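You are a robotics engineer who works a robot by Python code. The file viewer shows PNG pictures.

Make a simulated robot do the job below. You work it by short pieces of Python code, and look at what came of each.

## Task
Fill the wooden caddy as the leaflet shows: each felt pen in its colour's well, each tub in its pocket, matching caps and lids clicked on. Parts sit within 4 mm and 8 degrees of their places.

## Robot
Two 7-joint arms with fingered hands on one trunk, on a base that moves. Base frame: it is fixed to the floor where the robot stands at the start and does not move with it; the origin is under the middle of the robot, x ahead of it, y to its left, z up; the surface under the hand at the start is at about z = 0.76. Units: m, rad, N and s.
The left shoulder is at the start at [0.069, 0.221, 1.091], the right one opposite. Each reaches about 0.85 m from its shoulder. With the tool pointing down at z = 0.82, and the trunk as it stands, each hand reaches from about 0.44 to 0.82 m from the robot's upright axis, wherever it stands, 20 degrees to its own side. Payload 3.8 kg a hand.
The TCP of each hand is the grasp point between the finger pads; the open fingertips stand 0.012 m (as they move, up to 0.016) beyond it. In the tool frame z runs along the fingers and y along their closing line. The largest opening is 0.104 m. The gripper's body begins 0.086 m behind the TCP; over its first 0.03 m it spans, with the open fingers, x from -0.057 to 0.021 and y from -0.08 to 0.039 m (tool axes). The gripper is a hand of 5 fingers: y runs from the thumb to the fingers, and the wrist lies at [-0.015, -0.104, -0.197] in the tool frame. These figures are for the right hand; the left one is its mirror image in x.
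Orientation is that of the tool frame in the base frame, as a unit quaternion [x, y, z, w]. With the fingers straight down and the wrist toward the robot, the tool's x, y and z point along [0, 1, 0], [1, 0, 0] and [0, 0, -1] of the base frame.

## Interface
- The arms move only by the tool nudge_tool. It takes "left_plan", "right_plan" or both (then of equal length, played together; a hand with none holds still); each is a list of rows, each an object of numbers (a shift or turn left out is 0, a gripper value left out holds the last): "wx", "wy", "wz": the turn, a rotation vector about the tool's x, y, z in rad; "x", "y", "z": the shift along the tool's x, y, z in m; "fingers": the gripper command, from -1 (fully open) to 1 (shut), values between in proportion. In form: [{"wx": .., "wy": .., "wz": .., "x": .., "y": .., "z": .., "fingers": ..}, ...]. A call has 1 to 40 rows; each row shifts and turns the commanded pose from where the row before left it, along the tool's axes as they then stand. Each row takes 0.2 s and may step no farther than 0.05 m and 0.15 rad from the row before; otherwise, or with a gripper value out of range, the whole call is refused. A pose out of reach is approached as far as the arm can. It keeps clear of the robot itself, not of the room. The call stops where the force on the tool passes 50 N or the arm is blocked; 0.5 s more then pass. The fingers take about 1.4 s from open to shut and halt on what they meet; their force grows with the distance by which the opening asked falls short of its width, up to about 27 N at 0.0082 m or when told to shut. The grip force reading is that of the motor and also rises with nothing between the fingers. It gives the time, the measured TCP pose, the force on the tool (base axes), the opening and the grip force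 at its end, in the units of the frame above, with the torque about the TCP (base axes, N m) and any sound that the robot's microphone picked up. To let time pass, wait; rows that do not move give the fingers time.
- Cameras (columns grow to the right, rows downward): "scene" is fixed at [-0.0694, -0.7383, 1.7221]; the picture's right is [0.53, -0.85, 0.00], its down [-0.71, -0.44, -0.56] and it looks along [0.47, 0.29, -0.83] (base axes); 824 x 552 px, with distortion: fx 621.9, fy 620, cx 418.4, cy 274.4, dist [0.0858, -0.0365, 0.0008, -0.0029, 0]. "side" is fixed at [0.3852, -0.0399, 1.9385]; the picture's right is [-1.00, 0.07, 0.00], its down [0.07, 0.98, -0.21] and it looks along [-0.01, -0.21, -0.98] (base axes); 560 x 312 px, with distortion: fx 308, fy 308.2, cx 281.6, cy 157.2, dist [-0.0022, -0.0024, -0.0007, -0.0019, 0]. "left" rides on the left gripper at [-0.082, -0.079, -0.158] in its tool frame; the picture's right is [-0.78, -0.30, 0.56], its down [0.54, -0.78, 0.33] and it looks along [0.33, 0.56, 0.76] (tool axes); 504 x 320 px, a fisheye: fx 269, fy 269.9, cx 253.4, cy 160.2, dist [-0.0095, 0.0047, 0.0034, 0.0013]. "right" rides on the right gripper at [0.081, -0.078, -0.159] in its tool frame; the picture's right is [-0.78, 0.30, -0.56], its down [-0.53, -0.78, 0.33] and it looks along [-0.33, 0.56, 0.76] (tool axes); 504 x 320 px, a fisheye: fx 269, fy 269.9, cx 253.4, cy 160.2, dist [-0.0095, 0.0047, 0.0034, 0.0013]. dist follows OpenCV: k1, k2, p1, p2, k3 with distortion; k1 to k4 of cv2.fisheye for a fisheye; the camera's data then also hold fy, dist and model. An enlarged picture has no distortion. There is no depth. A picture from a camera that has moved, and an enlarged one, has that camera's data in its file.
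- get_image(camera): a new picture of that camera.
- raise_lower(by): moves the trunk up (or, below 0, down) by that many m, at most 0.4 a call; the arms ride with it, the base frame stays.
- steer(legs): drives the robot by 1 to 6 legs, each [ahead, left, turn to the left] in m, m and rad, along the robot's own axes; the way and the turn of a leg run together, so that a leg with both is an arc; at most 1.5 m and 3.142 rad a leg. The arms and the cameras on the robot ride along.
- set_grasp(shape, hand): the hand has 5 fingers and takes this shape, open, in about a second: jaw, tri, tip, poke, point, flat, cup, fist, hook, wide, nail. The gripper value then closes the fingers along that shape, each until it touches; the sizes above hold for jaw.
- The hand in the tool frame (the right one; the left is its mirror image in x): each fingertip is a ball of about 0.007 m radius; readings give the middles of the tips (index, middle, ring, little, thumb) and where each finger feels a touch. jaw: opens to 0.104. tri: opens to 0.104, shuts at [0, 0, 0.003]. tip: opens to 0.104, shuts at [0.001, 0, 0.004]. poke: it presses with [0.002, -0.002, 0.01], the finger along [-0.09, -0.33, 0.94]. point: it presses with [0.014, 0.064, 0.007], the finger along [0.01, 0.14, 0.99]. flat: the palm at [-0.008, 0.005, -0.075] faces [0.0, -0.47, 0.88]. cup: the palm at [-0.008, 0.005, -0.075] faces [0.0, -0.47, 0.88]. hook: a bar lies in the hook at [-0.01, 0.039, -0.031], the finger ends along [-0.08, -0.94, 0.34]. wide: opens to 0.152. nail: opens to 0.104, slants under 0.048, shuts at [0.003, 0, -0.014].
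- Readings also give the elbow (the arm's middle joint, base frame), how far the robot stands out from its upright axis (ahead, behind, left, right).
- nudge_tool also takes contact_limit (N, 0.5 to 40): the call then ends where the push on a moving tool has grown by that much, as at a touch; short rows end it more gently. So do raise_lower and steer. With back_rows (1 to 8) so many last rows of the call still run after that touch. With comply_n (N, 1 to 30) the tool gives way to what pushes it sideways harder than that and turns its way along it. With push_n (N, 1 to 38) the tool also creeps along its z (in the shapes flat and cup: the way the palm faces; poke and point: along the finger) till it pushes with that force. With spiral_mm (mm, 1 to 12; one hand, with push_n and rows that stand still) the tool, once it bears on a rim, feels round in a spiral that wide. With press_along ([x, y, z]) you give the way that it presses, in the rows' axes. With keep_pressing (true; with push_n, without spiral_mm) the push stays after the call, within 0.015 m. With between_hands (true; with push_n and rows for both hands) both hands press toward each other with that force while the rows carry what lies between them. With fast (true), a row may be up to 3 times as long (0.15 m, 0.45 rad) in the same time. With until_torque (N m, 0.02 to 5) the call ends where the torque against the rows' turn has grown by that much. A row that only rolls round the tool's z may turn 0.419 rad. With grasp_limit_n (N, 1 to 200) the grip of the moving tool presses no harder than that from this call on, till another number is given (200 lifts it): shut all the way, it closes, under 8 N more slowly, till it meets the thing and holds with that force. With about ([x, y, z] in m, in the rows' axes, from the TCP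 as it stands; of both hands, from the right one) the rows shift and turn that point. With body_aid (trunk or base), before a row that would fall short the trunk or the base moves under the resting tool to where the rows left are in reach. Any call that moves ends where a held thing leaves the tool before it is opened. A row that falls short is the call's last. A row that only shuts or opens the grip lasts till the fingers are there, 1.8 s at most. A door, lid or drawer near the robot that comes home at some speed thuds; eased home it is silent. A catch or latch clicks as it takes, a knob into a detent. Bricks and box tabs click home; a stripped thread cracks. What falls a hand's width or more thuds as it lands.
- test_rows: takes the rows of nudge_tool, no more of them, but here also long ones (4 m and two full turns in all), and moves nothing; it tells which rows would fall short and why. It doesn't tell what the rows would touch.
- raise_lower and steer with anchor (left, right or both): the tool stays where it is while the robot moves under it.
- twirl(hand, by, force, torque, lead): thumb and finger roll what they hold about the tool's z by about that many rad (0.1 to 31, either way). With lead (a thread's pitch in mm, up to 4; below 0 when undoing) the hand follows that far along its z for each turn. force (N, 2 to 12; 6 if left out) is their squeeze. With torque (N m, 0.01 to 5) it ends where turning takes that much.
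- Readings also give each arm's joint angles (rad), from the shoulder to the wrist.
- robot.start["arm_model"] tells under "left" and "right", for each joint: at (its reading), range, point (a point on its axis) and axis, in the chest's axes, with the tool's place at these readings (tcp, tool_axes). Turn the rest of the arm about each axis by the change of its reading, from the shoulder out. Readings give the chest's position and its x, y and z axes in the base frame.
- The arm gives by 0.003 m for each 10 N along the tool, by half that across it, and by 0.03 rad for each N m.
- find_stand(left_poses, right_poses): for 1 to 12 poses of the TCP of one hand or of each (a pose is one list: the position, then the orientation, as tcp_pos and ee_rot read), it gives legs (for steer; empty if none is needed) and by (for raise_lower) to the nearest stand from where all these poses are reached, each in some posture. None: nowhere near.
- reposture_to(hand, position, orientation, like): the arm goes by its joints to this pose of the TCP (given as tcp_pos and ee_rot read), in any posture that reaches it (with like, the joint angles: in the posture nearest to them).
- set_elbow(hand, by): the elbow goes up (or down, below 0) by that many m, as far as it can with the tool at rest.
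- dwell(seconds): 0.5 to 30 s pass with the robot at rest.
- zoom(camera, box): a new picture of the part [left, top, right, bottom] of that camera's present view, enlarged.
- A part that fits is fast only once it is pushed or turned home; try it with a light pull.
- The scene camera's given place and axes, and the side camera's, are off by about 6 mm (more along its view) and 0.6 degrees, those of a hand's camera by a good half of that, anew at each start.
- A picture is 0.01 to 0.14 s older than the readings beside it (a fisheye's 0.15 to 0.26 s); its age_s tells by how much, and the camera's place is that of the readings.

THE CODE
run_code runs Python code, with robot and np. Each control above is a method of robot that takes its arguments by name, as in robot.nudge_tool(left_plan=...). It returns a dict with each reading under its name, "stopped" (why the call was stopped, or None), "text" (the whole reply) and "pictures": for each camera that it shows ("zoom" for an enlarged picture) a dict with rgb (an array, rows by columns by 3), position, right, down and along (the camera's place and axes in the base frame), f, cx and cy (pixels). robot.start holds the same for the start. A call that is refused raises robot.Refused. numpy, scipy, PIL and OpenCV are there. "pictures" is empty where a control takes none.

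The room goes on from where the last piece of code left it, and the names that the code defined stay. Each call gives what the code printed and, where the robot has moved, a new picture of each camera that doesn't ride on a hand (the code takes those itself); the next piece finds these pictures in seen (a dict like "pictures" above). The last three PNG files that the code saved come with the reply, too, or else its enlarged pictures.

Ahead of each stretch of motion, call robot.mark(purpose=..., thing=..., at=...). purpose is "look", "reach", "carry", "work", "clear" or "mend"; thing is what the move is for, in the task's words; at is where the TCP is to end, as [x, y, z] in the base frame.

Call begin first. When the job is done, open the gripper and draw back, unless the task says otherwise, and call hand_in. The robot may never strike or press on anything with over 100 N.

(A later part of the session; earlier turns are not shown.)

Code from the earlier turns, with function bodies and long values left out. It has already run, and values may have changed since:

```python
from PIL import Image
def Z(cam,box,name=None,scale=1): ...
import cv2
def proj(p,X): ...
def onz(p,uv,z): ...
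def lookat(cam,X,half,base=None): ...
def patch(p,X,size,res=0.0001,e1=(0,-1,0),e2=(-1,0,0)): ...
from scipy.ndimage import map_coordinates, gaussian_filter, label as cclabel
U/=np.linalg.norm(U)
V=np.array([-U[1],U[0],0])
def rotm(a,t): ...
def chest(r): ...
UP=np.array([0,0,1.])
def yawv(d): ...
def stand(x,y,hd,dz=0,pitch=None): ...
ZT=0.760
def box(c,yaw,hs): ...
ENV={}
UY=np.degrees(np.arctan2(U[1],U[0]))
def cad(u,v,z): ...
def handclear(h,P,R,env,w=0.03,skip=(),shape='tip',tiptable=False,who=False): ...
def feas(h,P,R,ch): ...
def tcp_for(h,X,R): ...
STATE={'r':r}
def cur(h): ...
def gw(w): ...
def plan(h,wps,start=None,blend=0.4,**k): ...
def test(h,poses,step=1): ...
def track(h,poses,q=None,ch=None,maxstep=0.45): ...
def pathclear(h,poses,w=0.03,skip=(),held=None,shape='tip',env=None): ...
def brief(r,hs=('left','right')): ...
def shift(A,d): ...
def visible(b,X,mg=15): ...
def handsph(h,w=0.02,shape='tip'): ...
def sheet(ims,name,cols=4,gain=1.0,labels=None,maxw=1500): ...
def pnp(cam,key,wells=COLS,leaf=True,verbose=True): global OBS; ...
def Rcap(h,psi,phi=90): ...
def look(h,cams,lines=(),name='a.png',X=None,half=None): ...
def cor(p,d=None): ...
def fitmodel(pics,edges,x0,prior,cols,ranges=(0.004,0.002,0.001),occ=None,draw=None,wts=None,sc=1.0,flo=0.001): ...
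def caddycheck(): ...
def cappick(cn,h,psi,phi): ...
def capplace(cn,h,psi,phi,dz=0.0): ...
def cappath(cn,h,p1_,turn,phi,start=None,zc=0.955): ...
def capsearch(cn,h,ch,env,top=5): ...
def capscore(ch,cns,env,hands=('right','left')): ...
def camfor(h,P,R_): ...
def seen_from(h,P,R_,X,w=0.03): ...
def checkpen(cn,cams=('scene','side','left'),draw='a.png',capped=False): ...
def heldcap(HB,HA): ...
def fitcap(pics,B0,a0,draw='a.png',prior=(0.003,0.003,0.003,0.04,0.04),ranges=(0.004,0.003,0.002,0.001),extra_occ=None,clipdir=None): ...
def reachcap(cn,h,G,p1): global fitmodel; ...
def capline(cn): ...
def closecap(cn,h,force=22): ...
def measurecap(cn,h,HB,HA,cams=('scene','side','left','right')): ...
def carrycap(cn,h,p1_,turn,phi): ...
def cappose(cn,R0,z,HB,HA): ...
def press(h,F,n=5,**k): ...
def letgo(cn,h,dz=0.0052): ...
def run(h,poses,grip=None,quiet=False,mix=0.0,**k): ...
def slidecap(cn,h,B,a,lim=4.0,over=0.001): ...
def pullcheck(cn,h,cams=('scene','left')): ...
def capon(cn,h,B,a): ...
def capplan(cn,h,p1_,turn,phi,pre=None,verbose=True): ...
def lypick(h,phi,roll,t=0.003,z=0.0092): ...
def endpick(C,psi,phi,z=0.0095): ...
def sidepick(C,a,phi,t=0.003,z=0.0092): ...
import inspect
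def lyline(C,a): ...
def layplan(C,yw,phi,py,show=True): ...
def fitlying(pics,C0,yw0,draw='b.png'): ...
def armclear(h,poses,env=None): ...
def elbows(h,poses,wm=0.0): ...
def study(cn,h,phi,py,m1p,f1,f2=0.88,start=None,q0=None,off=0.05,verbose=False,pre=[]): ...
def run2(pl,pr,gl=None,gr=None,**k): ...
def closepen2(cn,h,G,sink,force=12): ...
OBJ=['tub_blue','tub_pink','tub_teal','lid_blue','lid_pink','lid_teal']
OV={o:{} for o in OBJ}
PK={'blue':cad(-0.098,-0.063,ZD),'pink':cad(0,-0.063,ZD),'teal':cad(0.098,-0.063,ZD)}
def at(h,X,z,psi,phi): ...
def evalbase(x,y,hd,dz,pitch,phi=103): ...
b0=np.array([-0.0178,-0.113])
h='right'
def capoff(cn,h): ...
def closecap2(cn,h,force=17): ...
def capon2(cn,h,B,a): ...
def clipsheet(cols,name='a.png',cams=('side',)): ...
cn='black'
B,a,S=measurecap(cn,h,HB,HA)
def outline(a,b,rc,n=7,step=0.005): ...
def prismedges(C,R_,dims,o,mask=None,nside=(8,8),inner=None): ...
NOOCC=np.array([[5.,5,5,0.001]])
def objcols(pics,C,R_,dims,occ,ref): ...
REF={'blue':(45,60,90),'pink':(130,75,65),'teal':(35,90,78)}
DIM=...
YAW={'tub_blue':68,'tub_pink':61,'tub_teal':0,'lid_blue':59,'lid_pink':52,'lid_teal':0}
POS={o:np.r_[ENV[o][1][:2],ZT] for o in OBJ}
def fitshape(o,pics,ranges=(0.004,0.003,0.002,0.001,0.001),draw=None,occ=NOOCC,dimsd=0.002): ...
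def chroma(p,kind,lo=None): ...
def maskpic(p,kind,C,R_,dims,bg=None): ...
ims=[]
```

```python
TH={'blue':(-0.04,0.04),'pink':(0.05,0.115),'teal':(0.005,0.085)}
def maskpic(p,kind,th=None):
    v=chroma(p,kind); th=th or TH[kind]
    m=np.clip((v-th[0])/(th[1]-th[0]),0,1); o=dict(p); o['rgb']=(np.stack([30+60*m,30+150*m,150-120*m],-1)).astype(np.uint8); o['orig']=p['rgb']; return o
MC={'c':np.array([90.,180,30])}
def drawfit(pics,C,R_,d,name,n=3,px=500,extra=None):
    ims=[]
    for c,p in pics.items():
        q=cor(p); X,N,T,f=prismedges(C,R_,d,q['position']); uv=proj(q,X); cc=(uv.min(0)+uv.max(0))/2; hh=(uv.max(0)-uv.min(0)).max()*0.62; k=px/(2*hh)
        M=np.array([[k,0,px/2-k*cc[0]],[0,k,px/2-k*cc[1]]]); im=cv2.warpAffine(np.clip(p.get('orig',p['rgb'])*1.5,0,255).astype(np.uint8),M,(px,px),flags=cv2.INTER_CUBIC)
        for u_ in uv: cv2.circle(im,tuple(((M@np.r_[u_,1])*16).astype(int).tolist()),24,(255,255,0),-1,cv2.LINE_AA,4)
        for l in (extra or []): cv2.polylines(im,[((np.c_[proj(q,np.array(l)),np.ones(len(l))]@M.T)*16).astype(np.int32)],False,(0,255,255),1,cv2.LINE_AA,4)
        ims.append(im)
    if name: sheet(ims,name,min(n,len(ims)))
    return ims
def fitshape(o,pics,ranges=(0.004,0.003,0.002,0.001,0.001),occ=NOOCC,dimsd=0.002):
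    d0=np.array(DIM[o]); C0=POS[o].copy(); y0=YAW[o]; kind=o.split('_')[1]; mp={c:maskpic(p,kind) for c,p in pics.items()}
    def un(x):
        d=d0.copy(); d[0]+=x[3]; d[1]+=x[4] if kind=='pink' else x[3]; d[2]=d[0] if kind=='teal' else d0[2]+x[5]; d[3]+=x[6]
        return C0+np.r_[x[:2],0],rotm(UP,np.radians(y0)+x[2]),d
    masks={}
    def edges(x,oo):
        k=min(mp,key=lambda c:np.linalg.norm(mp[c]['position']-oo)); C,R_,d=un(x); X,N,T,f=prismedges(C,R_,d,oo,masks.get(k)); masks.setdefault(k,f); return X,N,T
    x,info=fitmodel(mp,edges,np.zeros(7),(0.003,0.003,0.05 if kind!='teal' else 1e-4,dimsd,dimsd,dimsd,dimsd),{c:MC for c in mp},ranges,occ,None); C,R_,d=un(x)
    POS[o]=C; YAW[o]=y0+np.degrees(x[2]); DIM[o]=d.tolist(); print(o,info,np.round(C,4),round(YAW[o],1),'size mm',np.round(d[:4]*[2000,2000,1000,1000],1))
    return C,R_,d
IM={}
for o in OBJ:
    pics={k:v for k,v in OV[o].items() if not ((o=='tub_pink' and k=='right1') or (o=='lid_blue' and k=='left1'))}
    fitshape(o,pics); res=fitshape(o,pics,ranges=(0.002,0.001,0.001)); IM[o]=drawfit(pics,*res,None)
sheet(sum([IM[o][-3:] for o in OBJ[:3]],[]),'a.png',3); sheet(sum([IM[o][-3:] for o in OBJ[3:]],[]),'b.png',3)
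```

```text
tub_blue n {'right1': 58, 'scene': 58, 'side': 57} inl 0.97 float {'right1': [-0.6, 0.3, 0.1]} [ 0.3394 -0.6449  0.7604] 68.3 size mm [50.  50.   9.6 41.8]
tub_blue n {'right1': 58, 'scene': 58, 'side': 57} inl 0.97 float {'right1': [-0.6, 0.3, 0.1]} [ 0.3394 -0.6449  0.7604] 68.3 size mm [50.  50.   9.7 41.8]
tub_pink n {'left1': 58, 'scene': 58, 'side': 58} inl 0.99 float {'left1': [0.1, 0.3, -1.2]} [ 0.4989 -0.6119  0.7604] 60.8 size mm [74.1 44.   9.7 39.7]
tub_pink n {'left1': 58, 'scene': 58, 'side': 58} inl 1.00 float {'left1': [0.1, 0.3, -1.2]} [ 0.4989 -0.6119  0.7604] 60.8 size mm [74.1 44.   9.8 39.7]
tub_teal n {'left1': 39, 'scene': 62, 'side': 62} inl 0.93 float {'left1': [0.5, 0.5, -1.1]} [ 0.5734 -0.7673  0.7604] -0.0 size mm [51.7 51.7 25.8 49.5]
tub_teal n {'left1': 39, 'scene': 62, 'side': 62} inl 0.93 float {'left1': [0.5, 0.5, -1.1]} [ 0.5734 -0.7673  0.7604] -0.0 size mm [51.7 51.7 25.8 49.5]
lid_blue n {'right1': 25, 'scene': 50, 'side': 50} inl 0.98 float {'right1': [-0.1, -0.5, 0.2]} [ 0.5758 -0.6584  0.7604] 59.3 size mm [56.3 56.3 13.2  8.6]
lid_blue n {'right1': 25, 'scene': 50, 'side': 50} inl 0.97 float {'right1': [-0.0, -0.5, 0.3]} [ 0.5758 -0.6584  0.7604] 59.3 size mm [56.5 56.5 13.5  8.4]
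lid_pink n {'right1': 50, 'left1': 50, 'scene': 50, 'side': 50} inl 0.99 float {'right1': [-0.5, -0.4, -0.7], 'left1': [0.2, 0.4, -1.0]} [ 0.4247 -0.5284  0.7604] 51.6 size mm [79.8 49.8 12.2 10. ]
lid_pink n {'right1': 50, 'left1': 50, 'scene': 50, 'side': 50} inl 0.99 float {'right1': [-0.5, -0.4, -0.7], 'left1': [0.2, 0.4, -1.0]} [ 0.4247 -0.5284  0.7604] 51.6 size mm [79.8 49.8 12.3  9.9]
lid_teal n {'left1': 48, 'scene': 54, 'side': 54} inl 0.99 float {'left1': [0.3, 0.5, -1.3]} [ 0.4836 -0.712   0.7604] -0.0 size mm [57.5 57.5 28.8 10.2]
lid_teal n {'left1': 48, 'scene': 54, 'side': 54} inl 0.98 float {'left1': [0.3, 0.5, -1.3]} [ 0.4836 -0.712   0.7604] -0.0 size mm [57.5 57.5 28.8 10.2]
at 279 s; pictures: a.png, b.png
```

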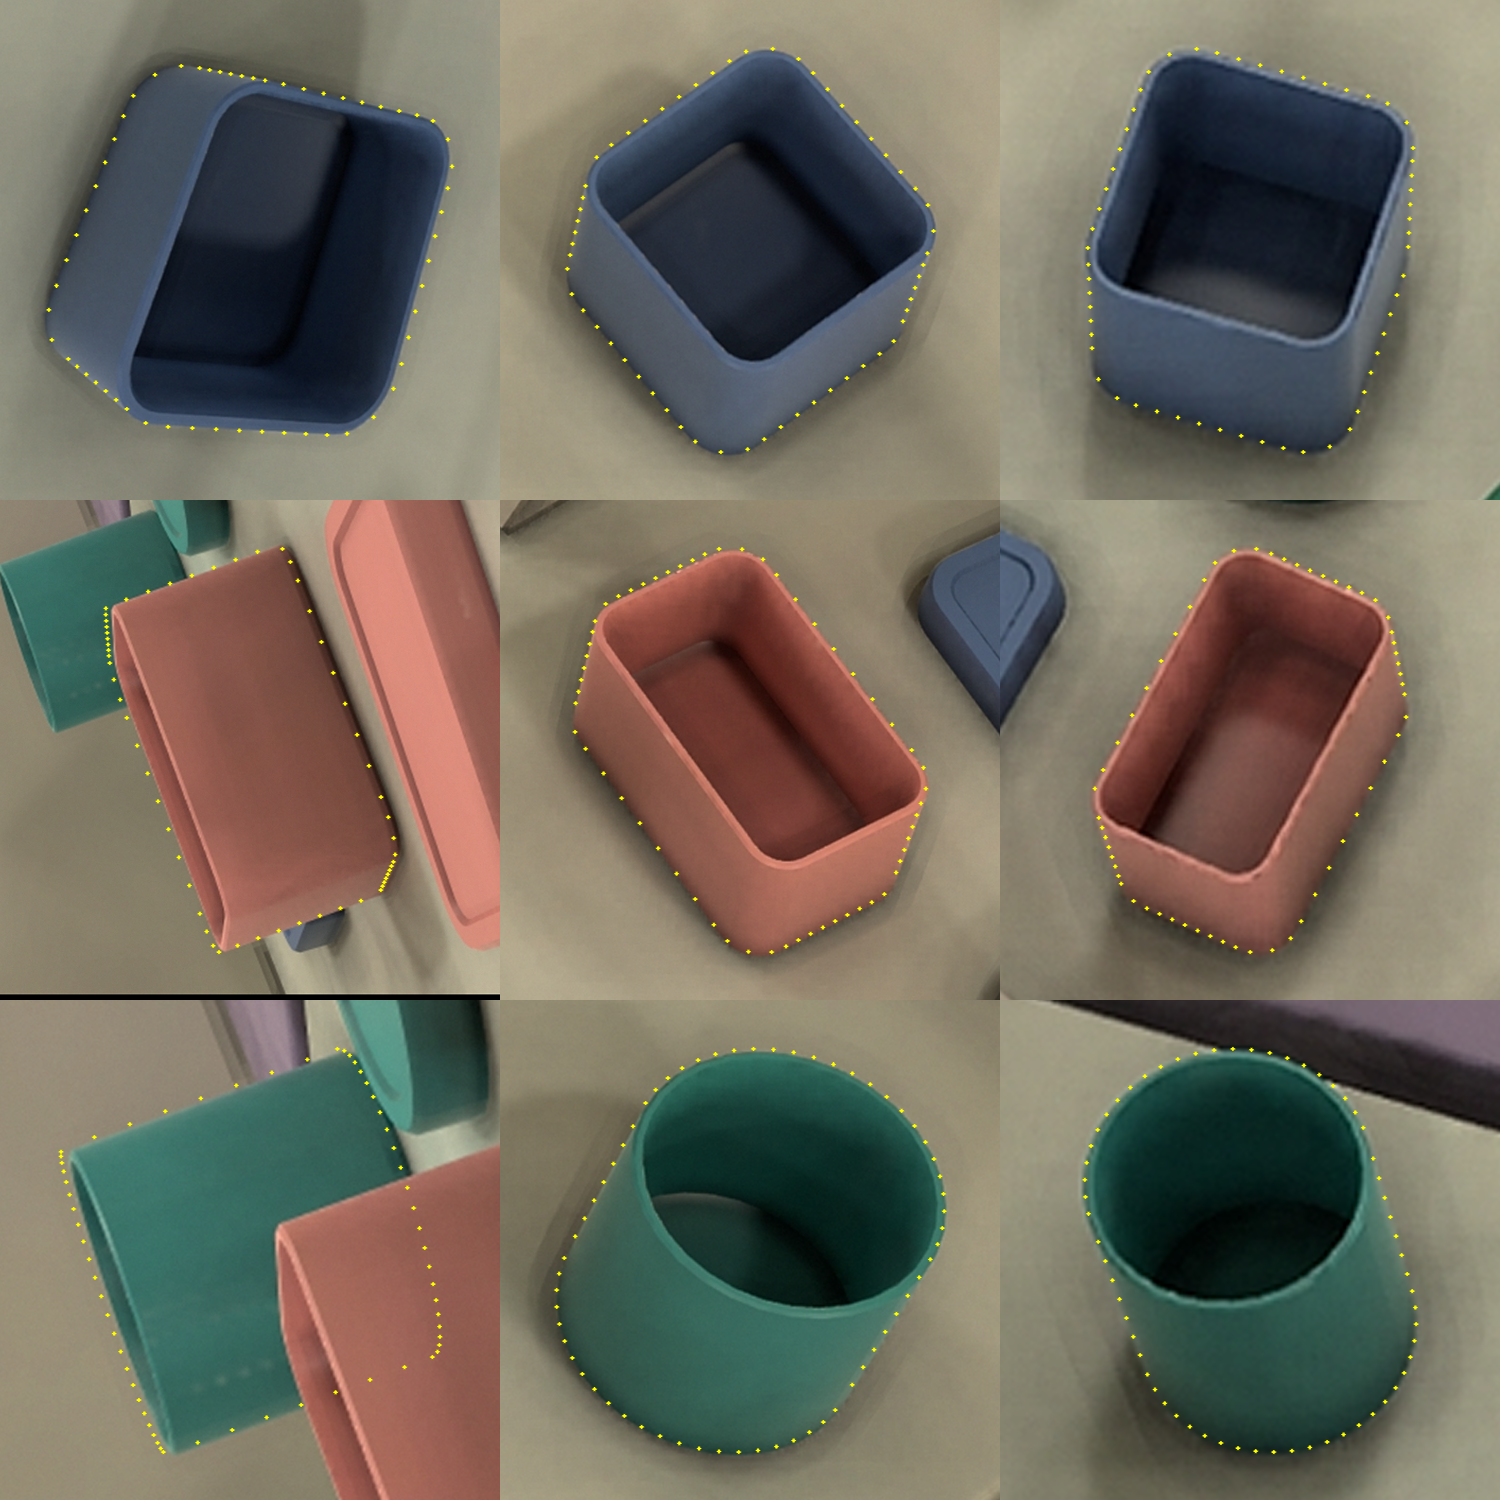

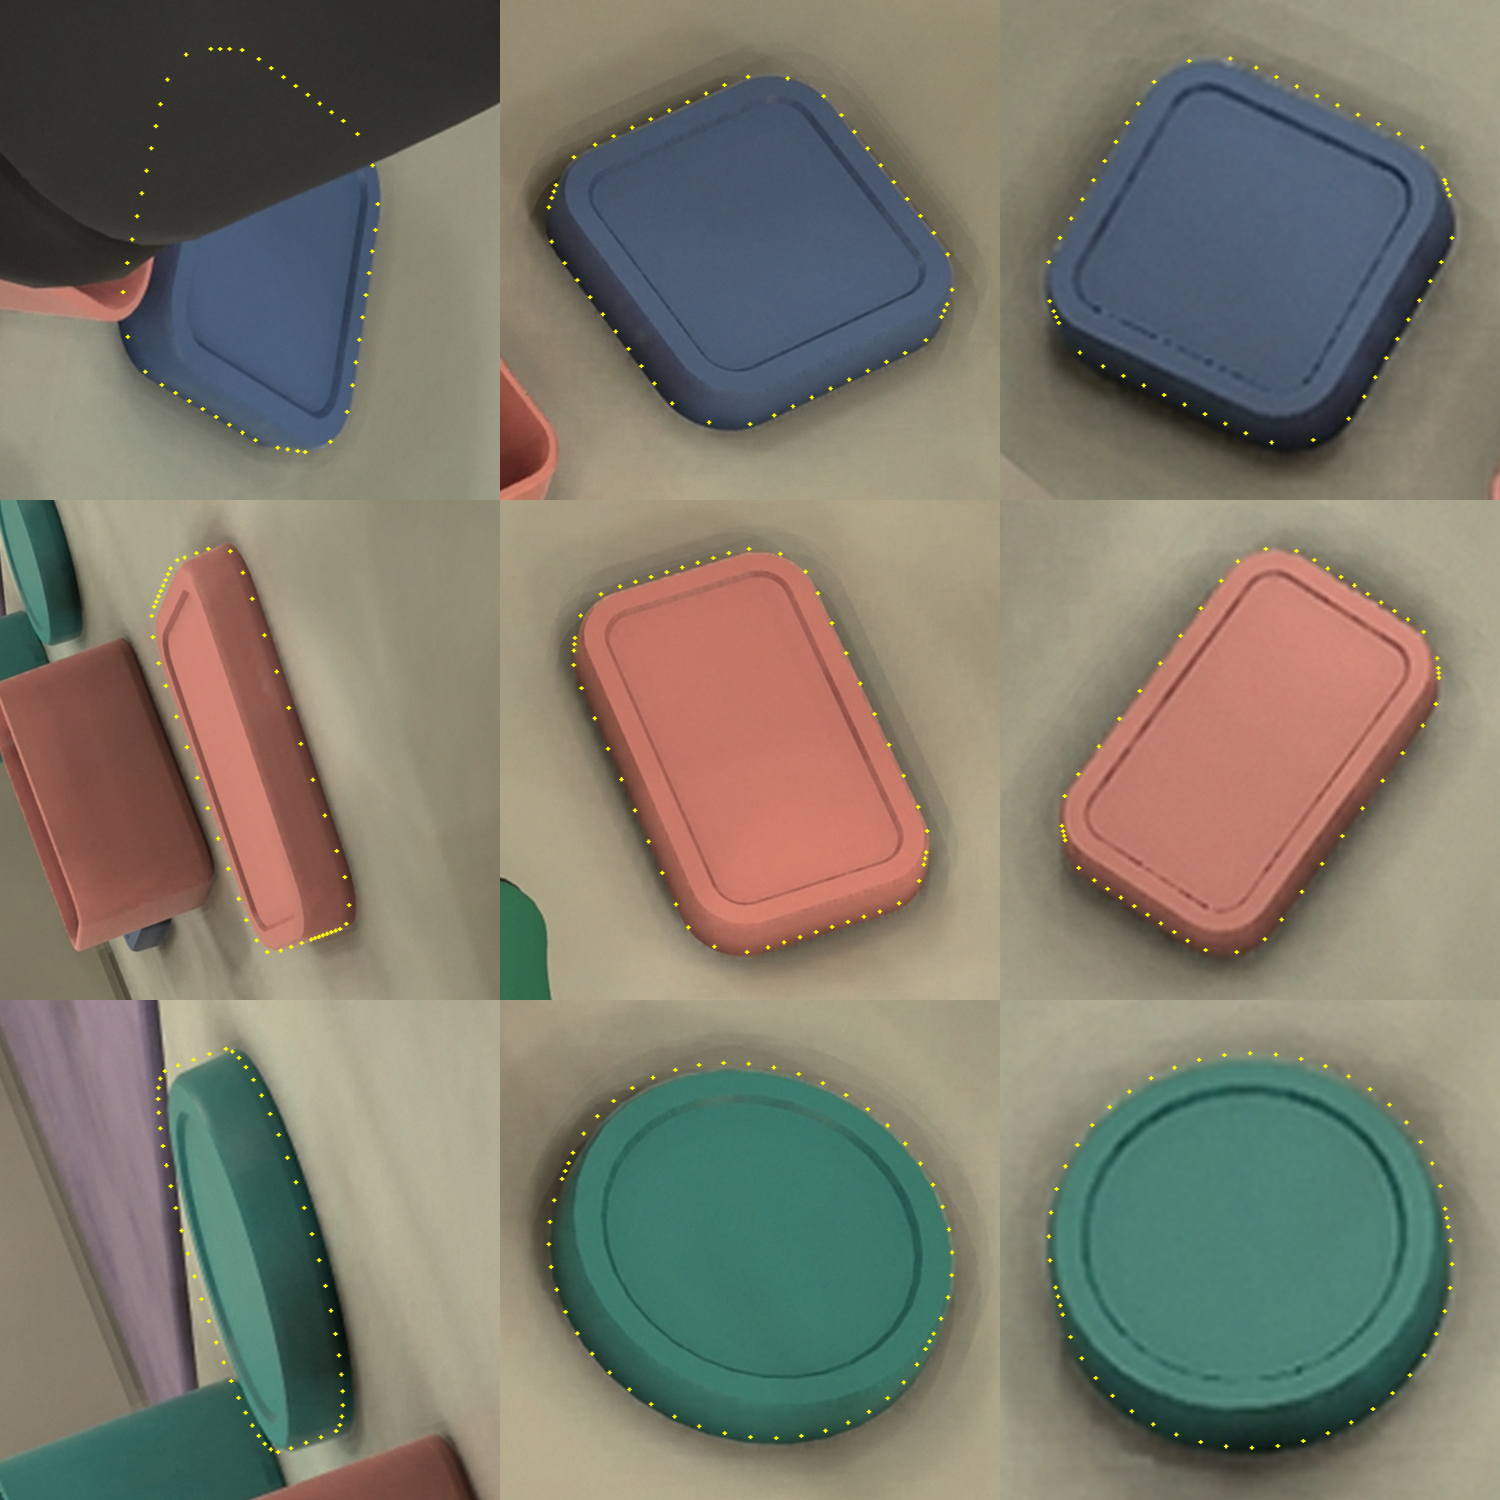

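```python
DIM['tub_blue'][:4]=[0.0249,0.0249,0.009,0.0415]; DIM['tub_pink'][:4]=[0.037,0.022,0.009,0.0395]; DIM['tub_teal'][:4]=[0.0258,0.0258,0.0258,0.0494]
DIM['lid_blue'][:4]=[0.0278,0.0278,0.012,0.0098]; DIM['lid_pink'][:4]=[0.0399,0.0249,0.012,0.0098]; DIM['lid_teal'][:4]=[0.0287,0.0287,0.0287,0.0098]
POS['lid_blue'][:2]=[0.5755,-0.6581]
def objenv(o,C=None,yaw=None):
    C=POS[o] if C is None else C; d=DIM[o]
    k=0.9 if o.endswith('teal') else 1.0
    return box(C+UP*d[3]/2,YAW[o] if yaw is None else yaw,[d[0]*k,d[1]*k,d[3]/2])
for o in OBJ: ENV[o]=objenv(o)
picks={'tub_blue':[68.3],'tub_pink':[60.8],'tub_teal':[10,30,50],'lid_blue':[59.3,-30.7],'lid_pink':[51.6],'lid_teal':[30,50]}
for hd in (-12,-4,4):
  for side in (0.10,0.14,0.18,0.22):
    for dz,pitch in ((0,12),(0.04,9.5)):
        b=b0+yawv(-112)[:2]*side; o=evalbase(b[0],b[1],hd,dz,pitch,101); ch=stand(b[0],b[1],hd,dz,pitch)
        print(hd,side,dz,'min',min(v[0] for v in o.values()),[v if k in('tub_teal','lid_blue') else v[0] for k,v in o.items()],'blue lid 59:',round(float(feas('right',*at('right',POS['lid_blue'],0.77,59.3,100),ch)),2))
```

```text
-12 0.1 0 min 0.27 [0.71, 0.9, (0.3, 10), (0.71, -30.7), 0.62, 0.94, 0.6, 0.58, 0.27] blue lid 59: -1.0
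-12 0.1 0.04 min 0.03 [0.75, 0.8, (0.03, 10), (0.57, -30.7), 0.67, 0.84, 0.58, 0.62, 0.32] blue lid 59: -1.0
-12 0.14 0 min 0.35 [0.65, 0.92, (0.39, 10), (0.66, -30.7), 0.62, 0.99, 0.46, 0.69, 0.35] blue lid 59: -1.0
-12 0.14 0.04 min 0.18 [0.7, 0.83, (0.18, 10), (0.52, -30.7), 0.67, 0.89, 0.43, 0.73, 0.4] blue lid 59: -1.0
-12 0.18 0 min 0.31 [0.61, 0.93, (0.43, 10), (0.59, -30.7), 0.64, 1.02, 0.31, 0.66, 0.45] blue lid 59: -1.0
-12 0.18 0.04 min 0.24 [0.66, 0.83, (0.24, 10), (0.44, -30.7), 0.7, 0.92, 0.28, 0.64, 0.49] blue lid 59: -1.0
-12 0.22 0 min 0.13 [0.59, 0.91, (0.44, 10), (0.49, -30.7), 0.68, 1.04, 0.13, 0.52, 0.56] blue lid 59: -1.0
-12 0.22 0.04 min 0.08 [0.63, 0.81, (0.26, 10), (0.3, -30.7), 0.73, 0.93, 0.08, 0.5, 0.6] blue lid 59: -1.0
-4 0.1 0 min 0.15 [0.63, 0.98, (0.56, 10), (0.8, -30.7), 0.5, 1.03, 0.81, 0.44, 0.15] blue lid 59: 0.32
-4 0.1 0.04 min 0.2 [0.67, 0.96, (0.42, 10), (0.8, -30.7), 0.55, 0.97, 0.78, 0.49, 0.2] blue lid 59: 0.04
-4 0.14 0 min 0.23 [0.56, 0.95, (0.63, 10), (0.79, -30.7), 0.5, 0.97, 0.67, 0.55, 0.23] blue lid 59: 0.38
-4 0.14 0.04 min 0.27 [0.6, 0.99, (0.5, 10), (0.76, -30.7), 0.55, 1.03, 0.64, 0.59, 0.27] blue lid 59: 0.15
-4 0.18 0 min 0.33 [0.52, 0.98, (0.67, 10), (0.75, -30.7), 0.52, 0.99, 0.53, 0.68, 0.33] blue lid 59: 0.41
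-4 0.18 0.04 min 0.37 [0.55, 1.0, (0.55, 10), (0.7, -30.7), 0.57, 0.99, 0.5, 0.72, 0.37] blue lid 59: 0.19
-4 0.22 0 min 0.37 [0.48, 1.03, (0.69, 10), (0.75, -30.7), 0.55, 1.02, 0.37, 0.72, 0.43] blue lid 59: 0.4
-4 0.22 0.04 min 0.34 [0.52, 0.99, (0.57, 10), (0.62, -30.7), 0.6, 0.97, 0.34, 0.7, 0.47] blue lid 59: 0.19
4 0.1 0 min 0.04 [0.52, 0.94, (0.72, 10), (0.79, -30.7), 0.41, 0.97, 0.67, 0.32, 0.04] blue lid 59: 0.55
4 0.1 0.04 min 0.08 [0.56, 0.99, (0.61, 10), (0.84, -30.7), 0.46, 0.99, 0.71, 0.36, 0.08] blue lid 59: 0.39
4 0.14 0 min 0.11 [0.5, 0.92, (0.78, 10), (0.74, -30.7), 0.4, 0.97, 0.8, 0.42, 0.11] blue lid 59: 0.6
4 0.14 0.04 min 0.16 [0.53, 0.96, (0.68, 10), (0.83, -30.7), 0.45, 0.95, 0.84, 0.46, 0.16] blue lid 59: 0.46
4 0.18 0 min 0.2 [0.44, 0.9, (0.83, 10), (0.74, -30.7), 0.41, 0.99, 0.74, 0.54, 0.2] blue lid 59: 0.64
4 0.18 0.04 min 0.25 [0.48, 0.94, (0.73, 10), (0.79, -30.7), 0.46, 1.01, 0.71, 0.58, 0.25] blue lid 59: 0.5
4 0.22 0 min 0.31 [0.4, 0.9, (0.86, 10), (0.7, -30.7), 0.43, 0.95, 0.6, 0.67, 0.31] blue lid 59: 0.65
4 0.22 0.04 min 0.35 [0.44, 0.94, (0.76, 10), (0.75, -30.7), 0.48, 1.01, 0.57, 0.71, 0.35] blue lid 59: 0.51
at 279 s; pictures: none, as the robot has not moved
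```

```python
ps=robot.get_image(camera='scene')['pictures']['scene']; pd=robot.get_image(camera='side')['pictures']['side']; pl=robot.get_image(camera='left')['pictures']['left']; pr_=robot.get_image(camera='right')['pictures']['right']
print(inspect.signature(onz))
print('table corners',onz(cor(dict(ps,cam='scene')),[422,530],ZT),onz(cor(dict(ps,cam='scene')),[174,168],ZT))
z1=Z('side',[290,30,480,290]); z2=Z('scene',[150,250,520,552])
sheet([cv2.resize(z1['rgb'],None,fx=2.0,fy=2.0),z2['rgb']],'a.png',2,1.8)
sheet([cv2.resize(pl['rgb'],None,fx=1.5,fy=1.5),cv2.resize(pr_['rgb'],None,fx=1.5,fy=1.5)],'b.png',2,1.5)
```

```text
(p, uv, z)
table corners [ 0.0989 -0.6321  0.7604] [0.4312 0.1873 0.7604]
at 279 s; pictures: a.png, b.png
```

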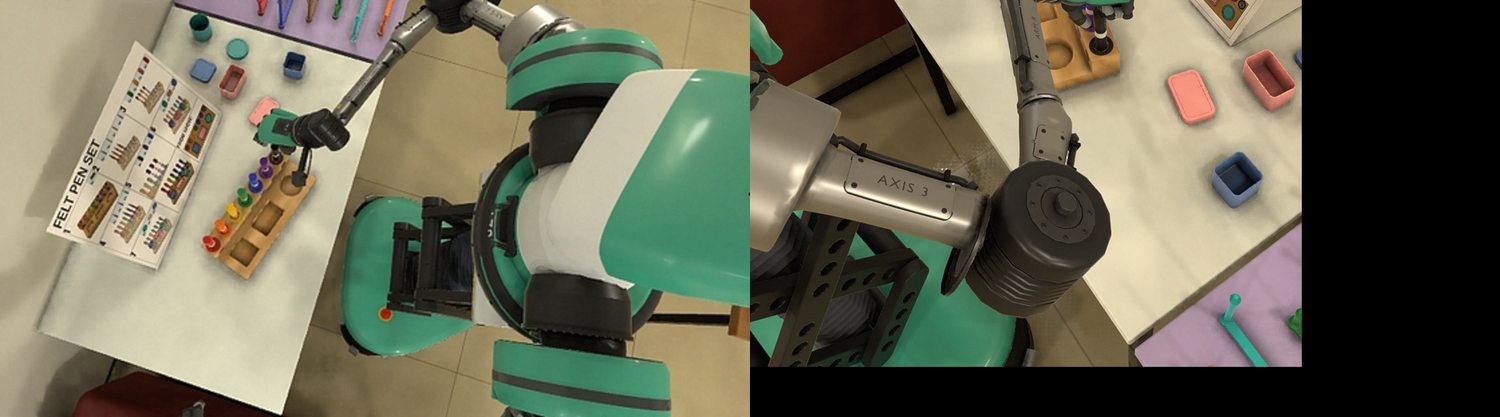

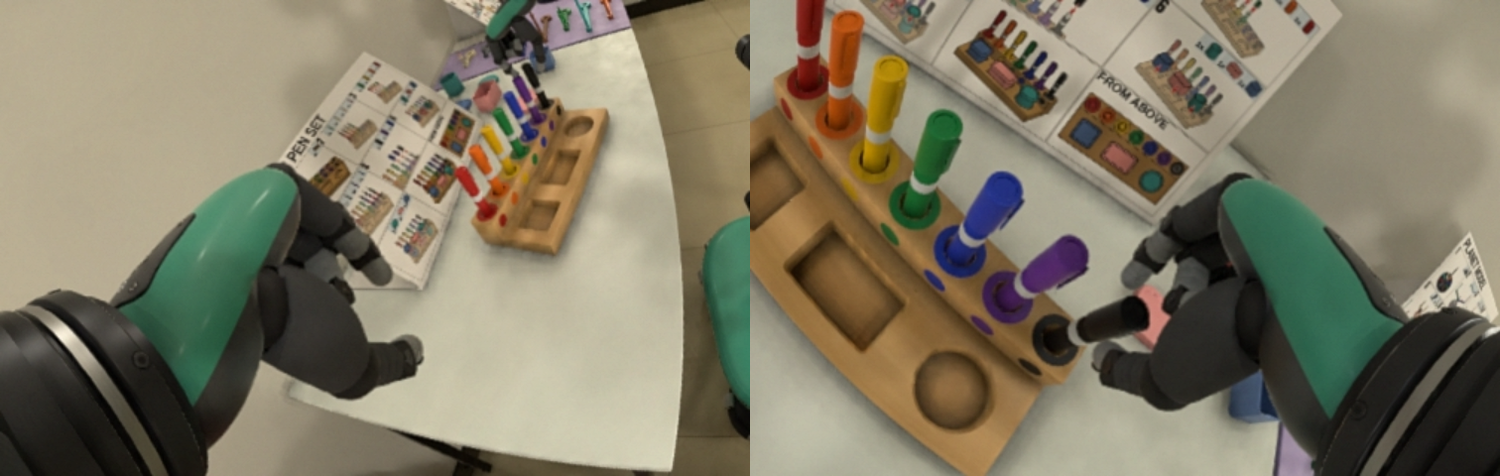

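```python
q=cor(dict(pd,cam='side')); z1=Z('side',[300,130,400,270]); z1['cam']='side'; Image.fromarray(np.clip(z1['rgb']*1.8,0,255).astype(np.uint8)).resize((z1['rgb'].shape[1]*2,z1['rgb'].shape[0]*2)).save('a.png')
bx,by,bh=STATE['r']['robot x, y, heading']; Rb=rotm(UP,bh)[:2,:2]
pts=[((316,161),0.12),((322,152),0.12),((311,236),0.12),((322,251),0.12),((312,200),0.25),((318,160),0.25),((335,153),0.25)]
for new in [(0.0,-12),(0.19,-4),(0.18,-6)]:
    b=b0+yawv(-112)[:2]*new[0]; Rn=rotm(UP,np.radians(new[1]))[:2,:2]; print(new,b)
    for uv,z in pts:
        X=onz(q,uv,z)[:2]; l=Rb.T@(X-[bx,by]); Xn=b+Rn@l; print('   local',np.round(l,3),'-> beyond edge',round(Xn@yawv(-22)[:2]-0.328,3),'to corner',round(np.linalg.norm(Xn-[0.099,-0.632]),3))
```

```text
(0.0, -12) [-0.0178 -0.113 ]
   local [ 0.228 -0.231] -> beyond edge -0.038 to corner 0.253
   local [ 0.198 -0.291] -> beyond edge -0.057 to corner 0.194
   local [0.209 0.209] -> beyond edge -0.133 to corner 0.693
   local [0.137 0.283] -> beyond edge -0.216 to corner 0.771
   local [0.237 0.015] -> beyond edge -0.072 to corner 0.499
   local [ 0.228 -0.21 ] -> beyond edge -0.041 to corner 0.273
   local [ 0.138 -0.263] -> beyond edge -0.121 to corner 0.236
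(0.19, -4) [-0.089  -0.2892]
   local [ 0.228 -0.231] -> beyond edge -0.014 to corner 0.1
   local [ 0.198 -0.291] -> beyond edge -0.024 to corner 0.041
   local [0.209 0.209] -> beyond edge -0.168 to corner 0.538
   local [0.137 0.283] -> beyond edge -0.259 to corner 0.616
   local [0.237 0.015] -> beyond edge -0.082 to corner 0.345
   local [ 0.228 -0.21 ] -> beyond edge -0.02 to corner 0.12
   local [ 0.138 -0.263] -> beyond edge -0.09 to corner 0.099
(0.18, -6) [-0.0852 -0.2799]
   local [ 0.228 -0.231] -> beyond edge -0.02 to corner 0.101
   local [ 0.198 -0.291] -> beyond edge -0.032 to corner 0.046
   local [0.209 0.209] -> beyond edge -0.159 to corner 0.54
   local [0.137 0.283] -> beyond edge -0.248 to corner 0.62
   local [0.237 0.015] -> beyond edge -0.079 to corner 0.346
   local [ 0.228 -0.21 ] -> beyond edge -0.025 to corner 0.121
   local [ 0.138 -0.263] -> beyond edge -0.097 to corner 0.107
at 279 s; pictures: a.png
```

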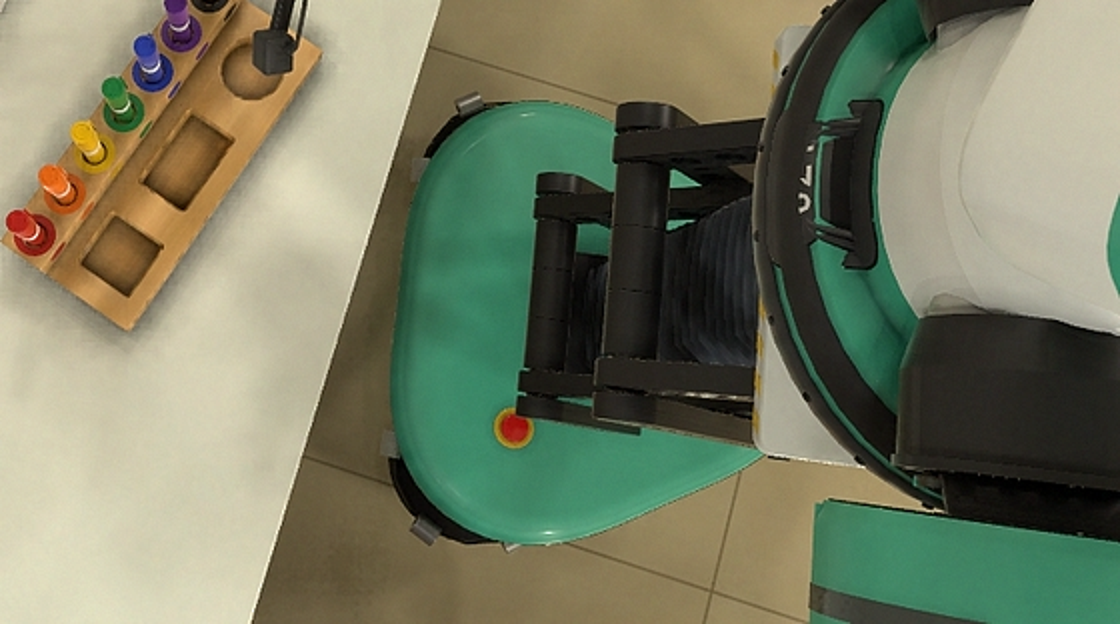

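```python
def rrect(C,yaw,a,b,rc,n=6):
    pts=[]
    for k,(sx,sy) in enumerate([(1,1),(-1,1),(-1,-1),(1,-1)]):
        for t in np.linspace(0,1,n): th=(k+t)*np.pi/2; pts.append([sx*(a-rc)+rc*np.cos(th),sy*(b-rc)+rc*np.sin(th),0])
    pts.append(pts[0]); return C+np.array(pts)@rotm(UP,np.radians(yaw)).T
PKD={'blue':(0.0255,0.0255,0.001),'pink':(0.0385,0.0235,0.001),'teal':(0.0265,0.0265,0.0265)}
o_=pnp('right','t',wells=[]); ol=pnp('left','t',wells=[])
ims=[]; PV={}
for k in PK:
    PV[k]={}
    for c in ('right','left','side'):
        b=robot.get_image(camera=c)['pictures'][c]; X=PK[k]
        if visible(b,X):
            p=lookat(c,X,min(110,max(b['f']*0.05/np.linalg.norm(X-b['position']),26 if c=='side' else 42)),b)
            if c=='right' and o_: p['dpose']=o_[0]
            if c=='left' and ol: p['dpose']=ol[0]
            PV[k][c]=p; im,PP=patch(cor(p),X,0.1,0.0002,e1=U,e2=-V); im=np.clip(im*1.9,0,255).astype(np.uint8)
            for grow,col in ((0.0015,(0,255,255)),):
                a_,b_,rc=PKD[k]; l=rrect(X,UY,a_+grow,b_+grow,rc+(grow if k=='teal' else 0),12)-X; uv=np.c_[l@U,-l@V]/0.0002+249.5
                for u_ in uv: cv2.circle(im,tuple((u_*16).astype(int).tolist()),20,col,-1,cv2.LINE_AA,4)
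            ims.append(im)
        else: ims.append(np.zeros((500,500,3),np.uint8))
sheet(ims,'a.png',3)
```

```text
right 7 true-read at TCP mm [-0.6815  0.1434  0.1998] rot deg [-0.0123  0.0012 -0.0242] rms 0.12189185352800562
left 20 true-read at TCP mm [-0.4853  0.7032 -1.5089] rot deg [-0.0602  0.0688 -0.0719] rms 0.15002563800830304
at 279 s; pictures: a.png
```

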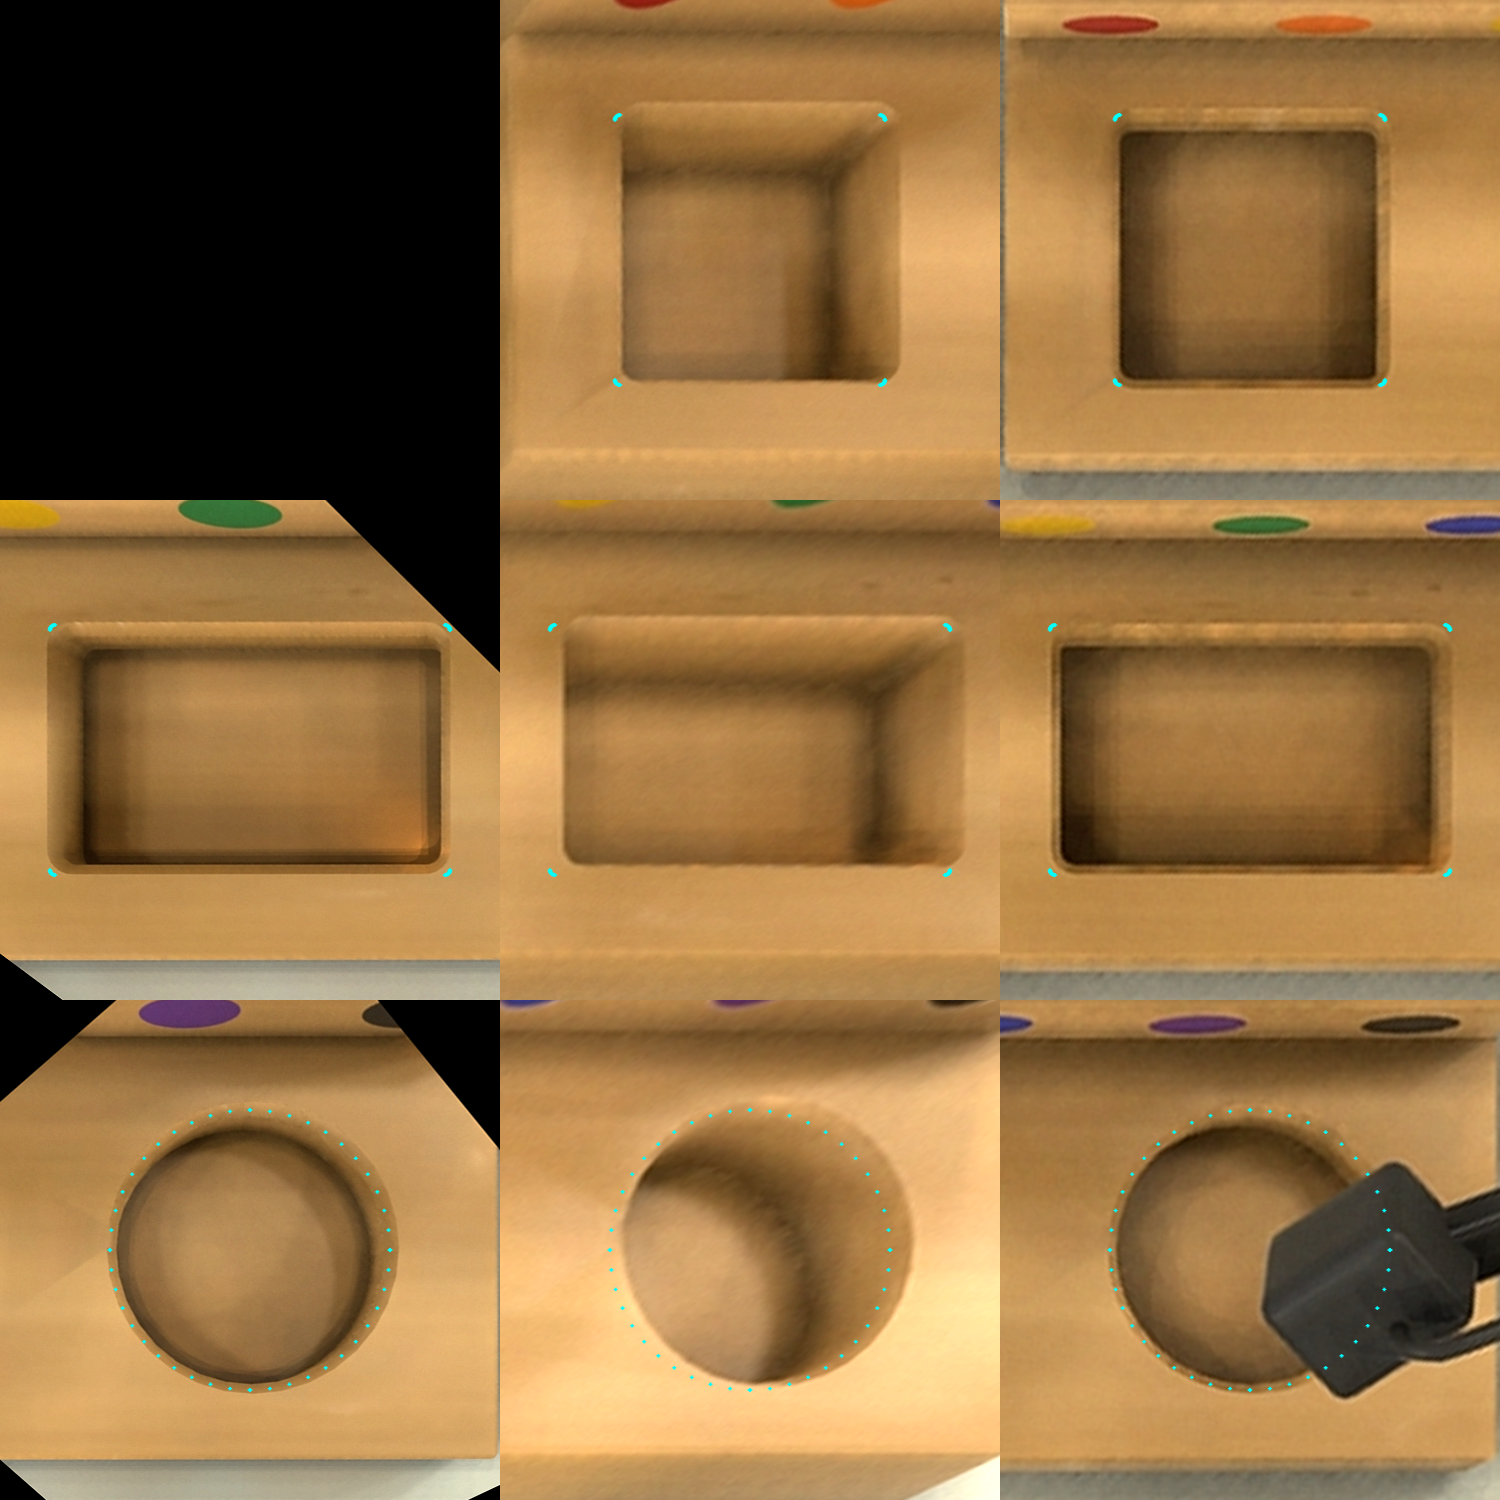

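```python
ZD=ZT+0.025; ZF=ZT+0.010
ENV['deck']=box(cad(0,-0.042,ZT+0.0125),UY,[0.149,0.063,0.0125])
for k in PK: PK[k][2]=ZF
PSI=UY+180; PHI=102
bt=b0+yawv(-112)[:2]*0.185-yawv(-22)[:2]*0.008; hd=-5
print(bt,evalbase(bt[0],bt[1],hd,0,12,PHI))
bx,by,bh=STATE['r']['robot x, y, heading']; th=np.radians(hd)-bh
leg=rotm(UP,-(bh+th/2))[:2,:2]@(bt-[bx,by]); leg=[float(leg[0]),float(leg[1]),float(th)]; print(leg)
def tubgrip(o,psi,phi=PHI,C=None,below=0.009):
    C=POS[o] if C is None else C; R_=Rcap('right',psi,phi); return tcp_for('right',C+UP*(DIM[o][3]-below),R_),R_
G=tubgrip('tub_blue',YAW['tub_blue'])
Hh=shift(G,UP*(0.075+0.18)); Rt=rotm(UP,-th); Pre=(np.r_[bx,by,0]+Rt@(Hh[0]-np.r_[bt,0]),Rt@Hh[1]); print(Pre[0])
s=cur(h); p=plan(h,[shift(s,UP*0.06),Pre]); q,m=track(h,p); print(len(p),np.round(m,2),test(h,p),pathclear(h,p,0.032))
Lp=cur('left'); Rt2=rotm(UP,th); Ln=(np.r_[bt,0]+Rt2@(Lp[0]-np.r_[bx,by,0])-UP*0.18,Rt2@Lp[1]); print('left after',Ln[0],handclear('left',*Ln,ENV,0.03,who=True))
s1=handsph('left',0.03); X1=Ln[0]+s1[:,:3]@Ln[1].T
for zz in (0,0.06):
    Eb=shift(tubgrip('tub_blue',PSI,C=PK['blue']),UP*zz); s2=handsph('right',0.065); X2=Eb[0]+s2[:,:3]@Eb[1].T
    print('hand to hand',(np.linalg.norm(X1[:,None]-X2[None],axis=-1)-s1[:,3,None]-s2[None,:,3]).min())
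```

```text
[-0.0945 -0.2815] {'tub_blue': (0.54, 68.3), 'tub_pink': (0.98, 60.8), 'tub_teal': (0.6, 10), 'lid_blue': (0.72, -30.7), 'lid_pink': (0.56, 51.6), 'lid_teal': (0.97, 30), 'blue': (0.47, 51), 'pink': (0.73, 51), 'teal': (0.37, 51)}
[-0.05127242846432189, -0.17793295950826815, 0.11873353740028351]
[ 0.3699 -0.5248  1.0509]
15 [0.55 0.49 0.43 0.41 0.4  0.4  0.41 0.43 0.46 0.5  0.55 0.61 0.67 0.72 0.71] every row is in reach [(2, 'pen_black'), (20, 'pen_black'), (44, 'pen_black'), (55, 'pen_black'), (67, 'pen_black'), (77, 'pen_black'), (88, 'pen_black'), (99, 'pen_black'), (110, 'pen_black'), (122, 'pen_black'), (133, 'pen_black'), (145, 'pen_black'), (158, 'pen_black'), (167, 'pen_black'), (170, 'pen_black')]
left after [0.442  0.0269 0.8787] (np.float64(0.11416129710753575), 'table')
hand to hand 0.13413208124937184
hand to hand 0.13658657416142794
at 279 s; pictures: scene, side
```

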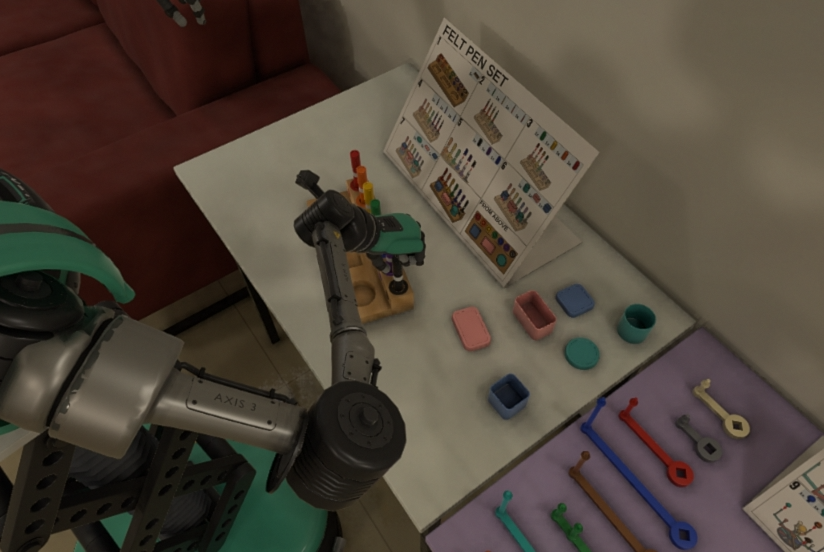

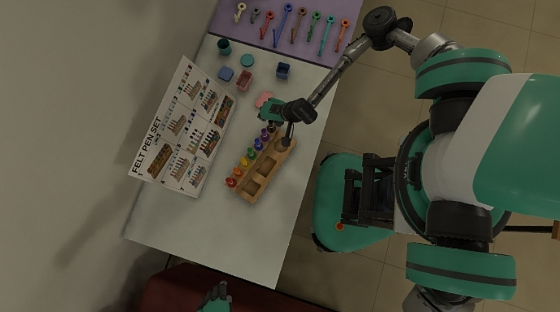

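```python
robot.mark(purpose='clear',thing='black cap',at=list(map(float,Pre[0])))
r=run(h,p,grip=[gw(0.032)]*3+[gw(0.066)]*(len(p)-3)); assert not r['stopped']
robot.mark(purpose='reach',thing='blue tub',at=list(map(float,G[0])))
r=robot.steer(legs=[leg]); STATE['r']=r; brief(r); print(r['robot x, y, heading'],chest(r))
S=look('right',['scene','side'],[],name='a.png')
o_=pnp('right','t',wells=[]); ol=pnp('left','t',wells=[])
```

```text
t 282.8 stopped: None
right [0.3721, -0.5245, 1.0527] [0.243, 0.965, -0.026, 0.1] F [-0.7, -0.2, 0.6] T [0.0, -0.02, 0.01] w 0.067 gf 0.0 q [0.988, 1.37, -0.981, 1.77, 1.904, -1.063, -1.105] tips [-0.0006, 0.0395, 0.0041] [-0.0006, -0.0418, 0.0037]
  > right joints allow a turn about the tool's z of: [3.316, -2.443]
C-M before [-0.5275 -1.2199 -1.0317] err mm [2.1853 0.3079 1.7543] deg [-0.0107  0.1703  0.2486]
t 285.1 stopped: None
left [0.4381, 0.0321, 1.0597] [0.973, 0.147, 0.01, 0.175] F [0.7, -0.1, 0.7] T [0.03, -0.02, 0.02] w 0.0279 gf 0.0 q [0.71, 1.009, -0.401, 1.218, 2.0, -1.443, -1.255] tips [0.0003, 0.0219, 0.0042] [-0.0003, -0.0234, 0.0031]
right [0.3406, -0.6408, 1.052] [0.184, 0.977, -0.019, 0.101] F [0.6, 0.0, -0.2] T [-0.02, 0.0, 0.04] w 0.067 gf 0.0 q [0.988, 1.37, -0.983, 1.772, 1.902, -1.063, -1.101] tips [-0.0006, 0.0395, 0.0041] [-0.0006, -0.0418, 0.0037]
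[-0.0971, -0.2801, -0.085] (array([-0.1187, -0.2806,  1.2827]), array([[ 0.9961,  0.0839,  0.0287],
       [-0.0838,  0.9965, -0.0035],
       [-0.0289,  0.0011,  0.9996]]))
right 12 true-read at TCP mm [ 0.2012  2.8203 -0.9134] rot deg [-0.0797  0.0869 -0.0568] rms 0.1602399283188186
left 14 true-read at TCP mm [-0.3254  2.3839 -1.5582] rot deg [-0.032   0.0394  0.0303] rms 0.14864675209207026
at 285 s; pictures: scene, side, a.png
```

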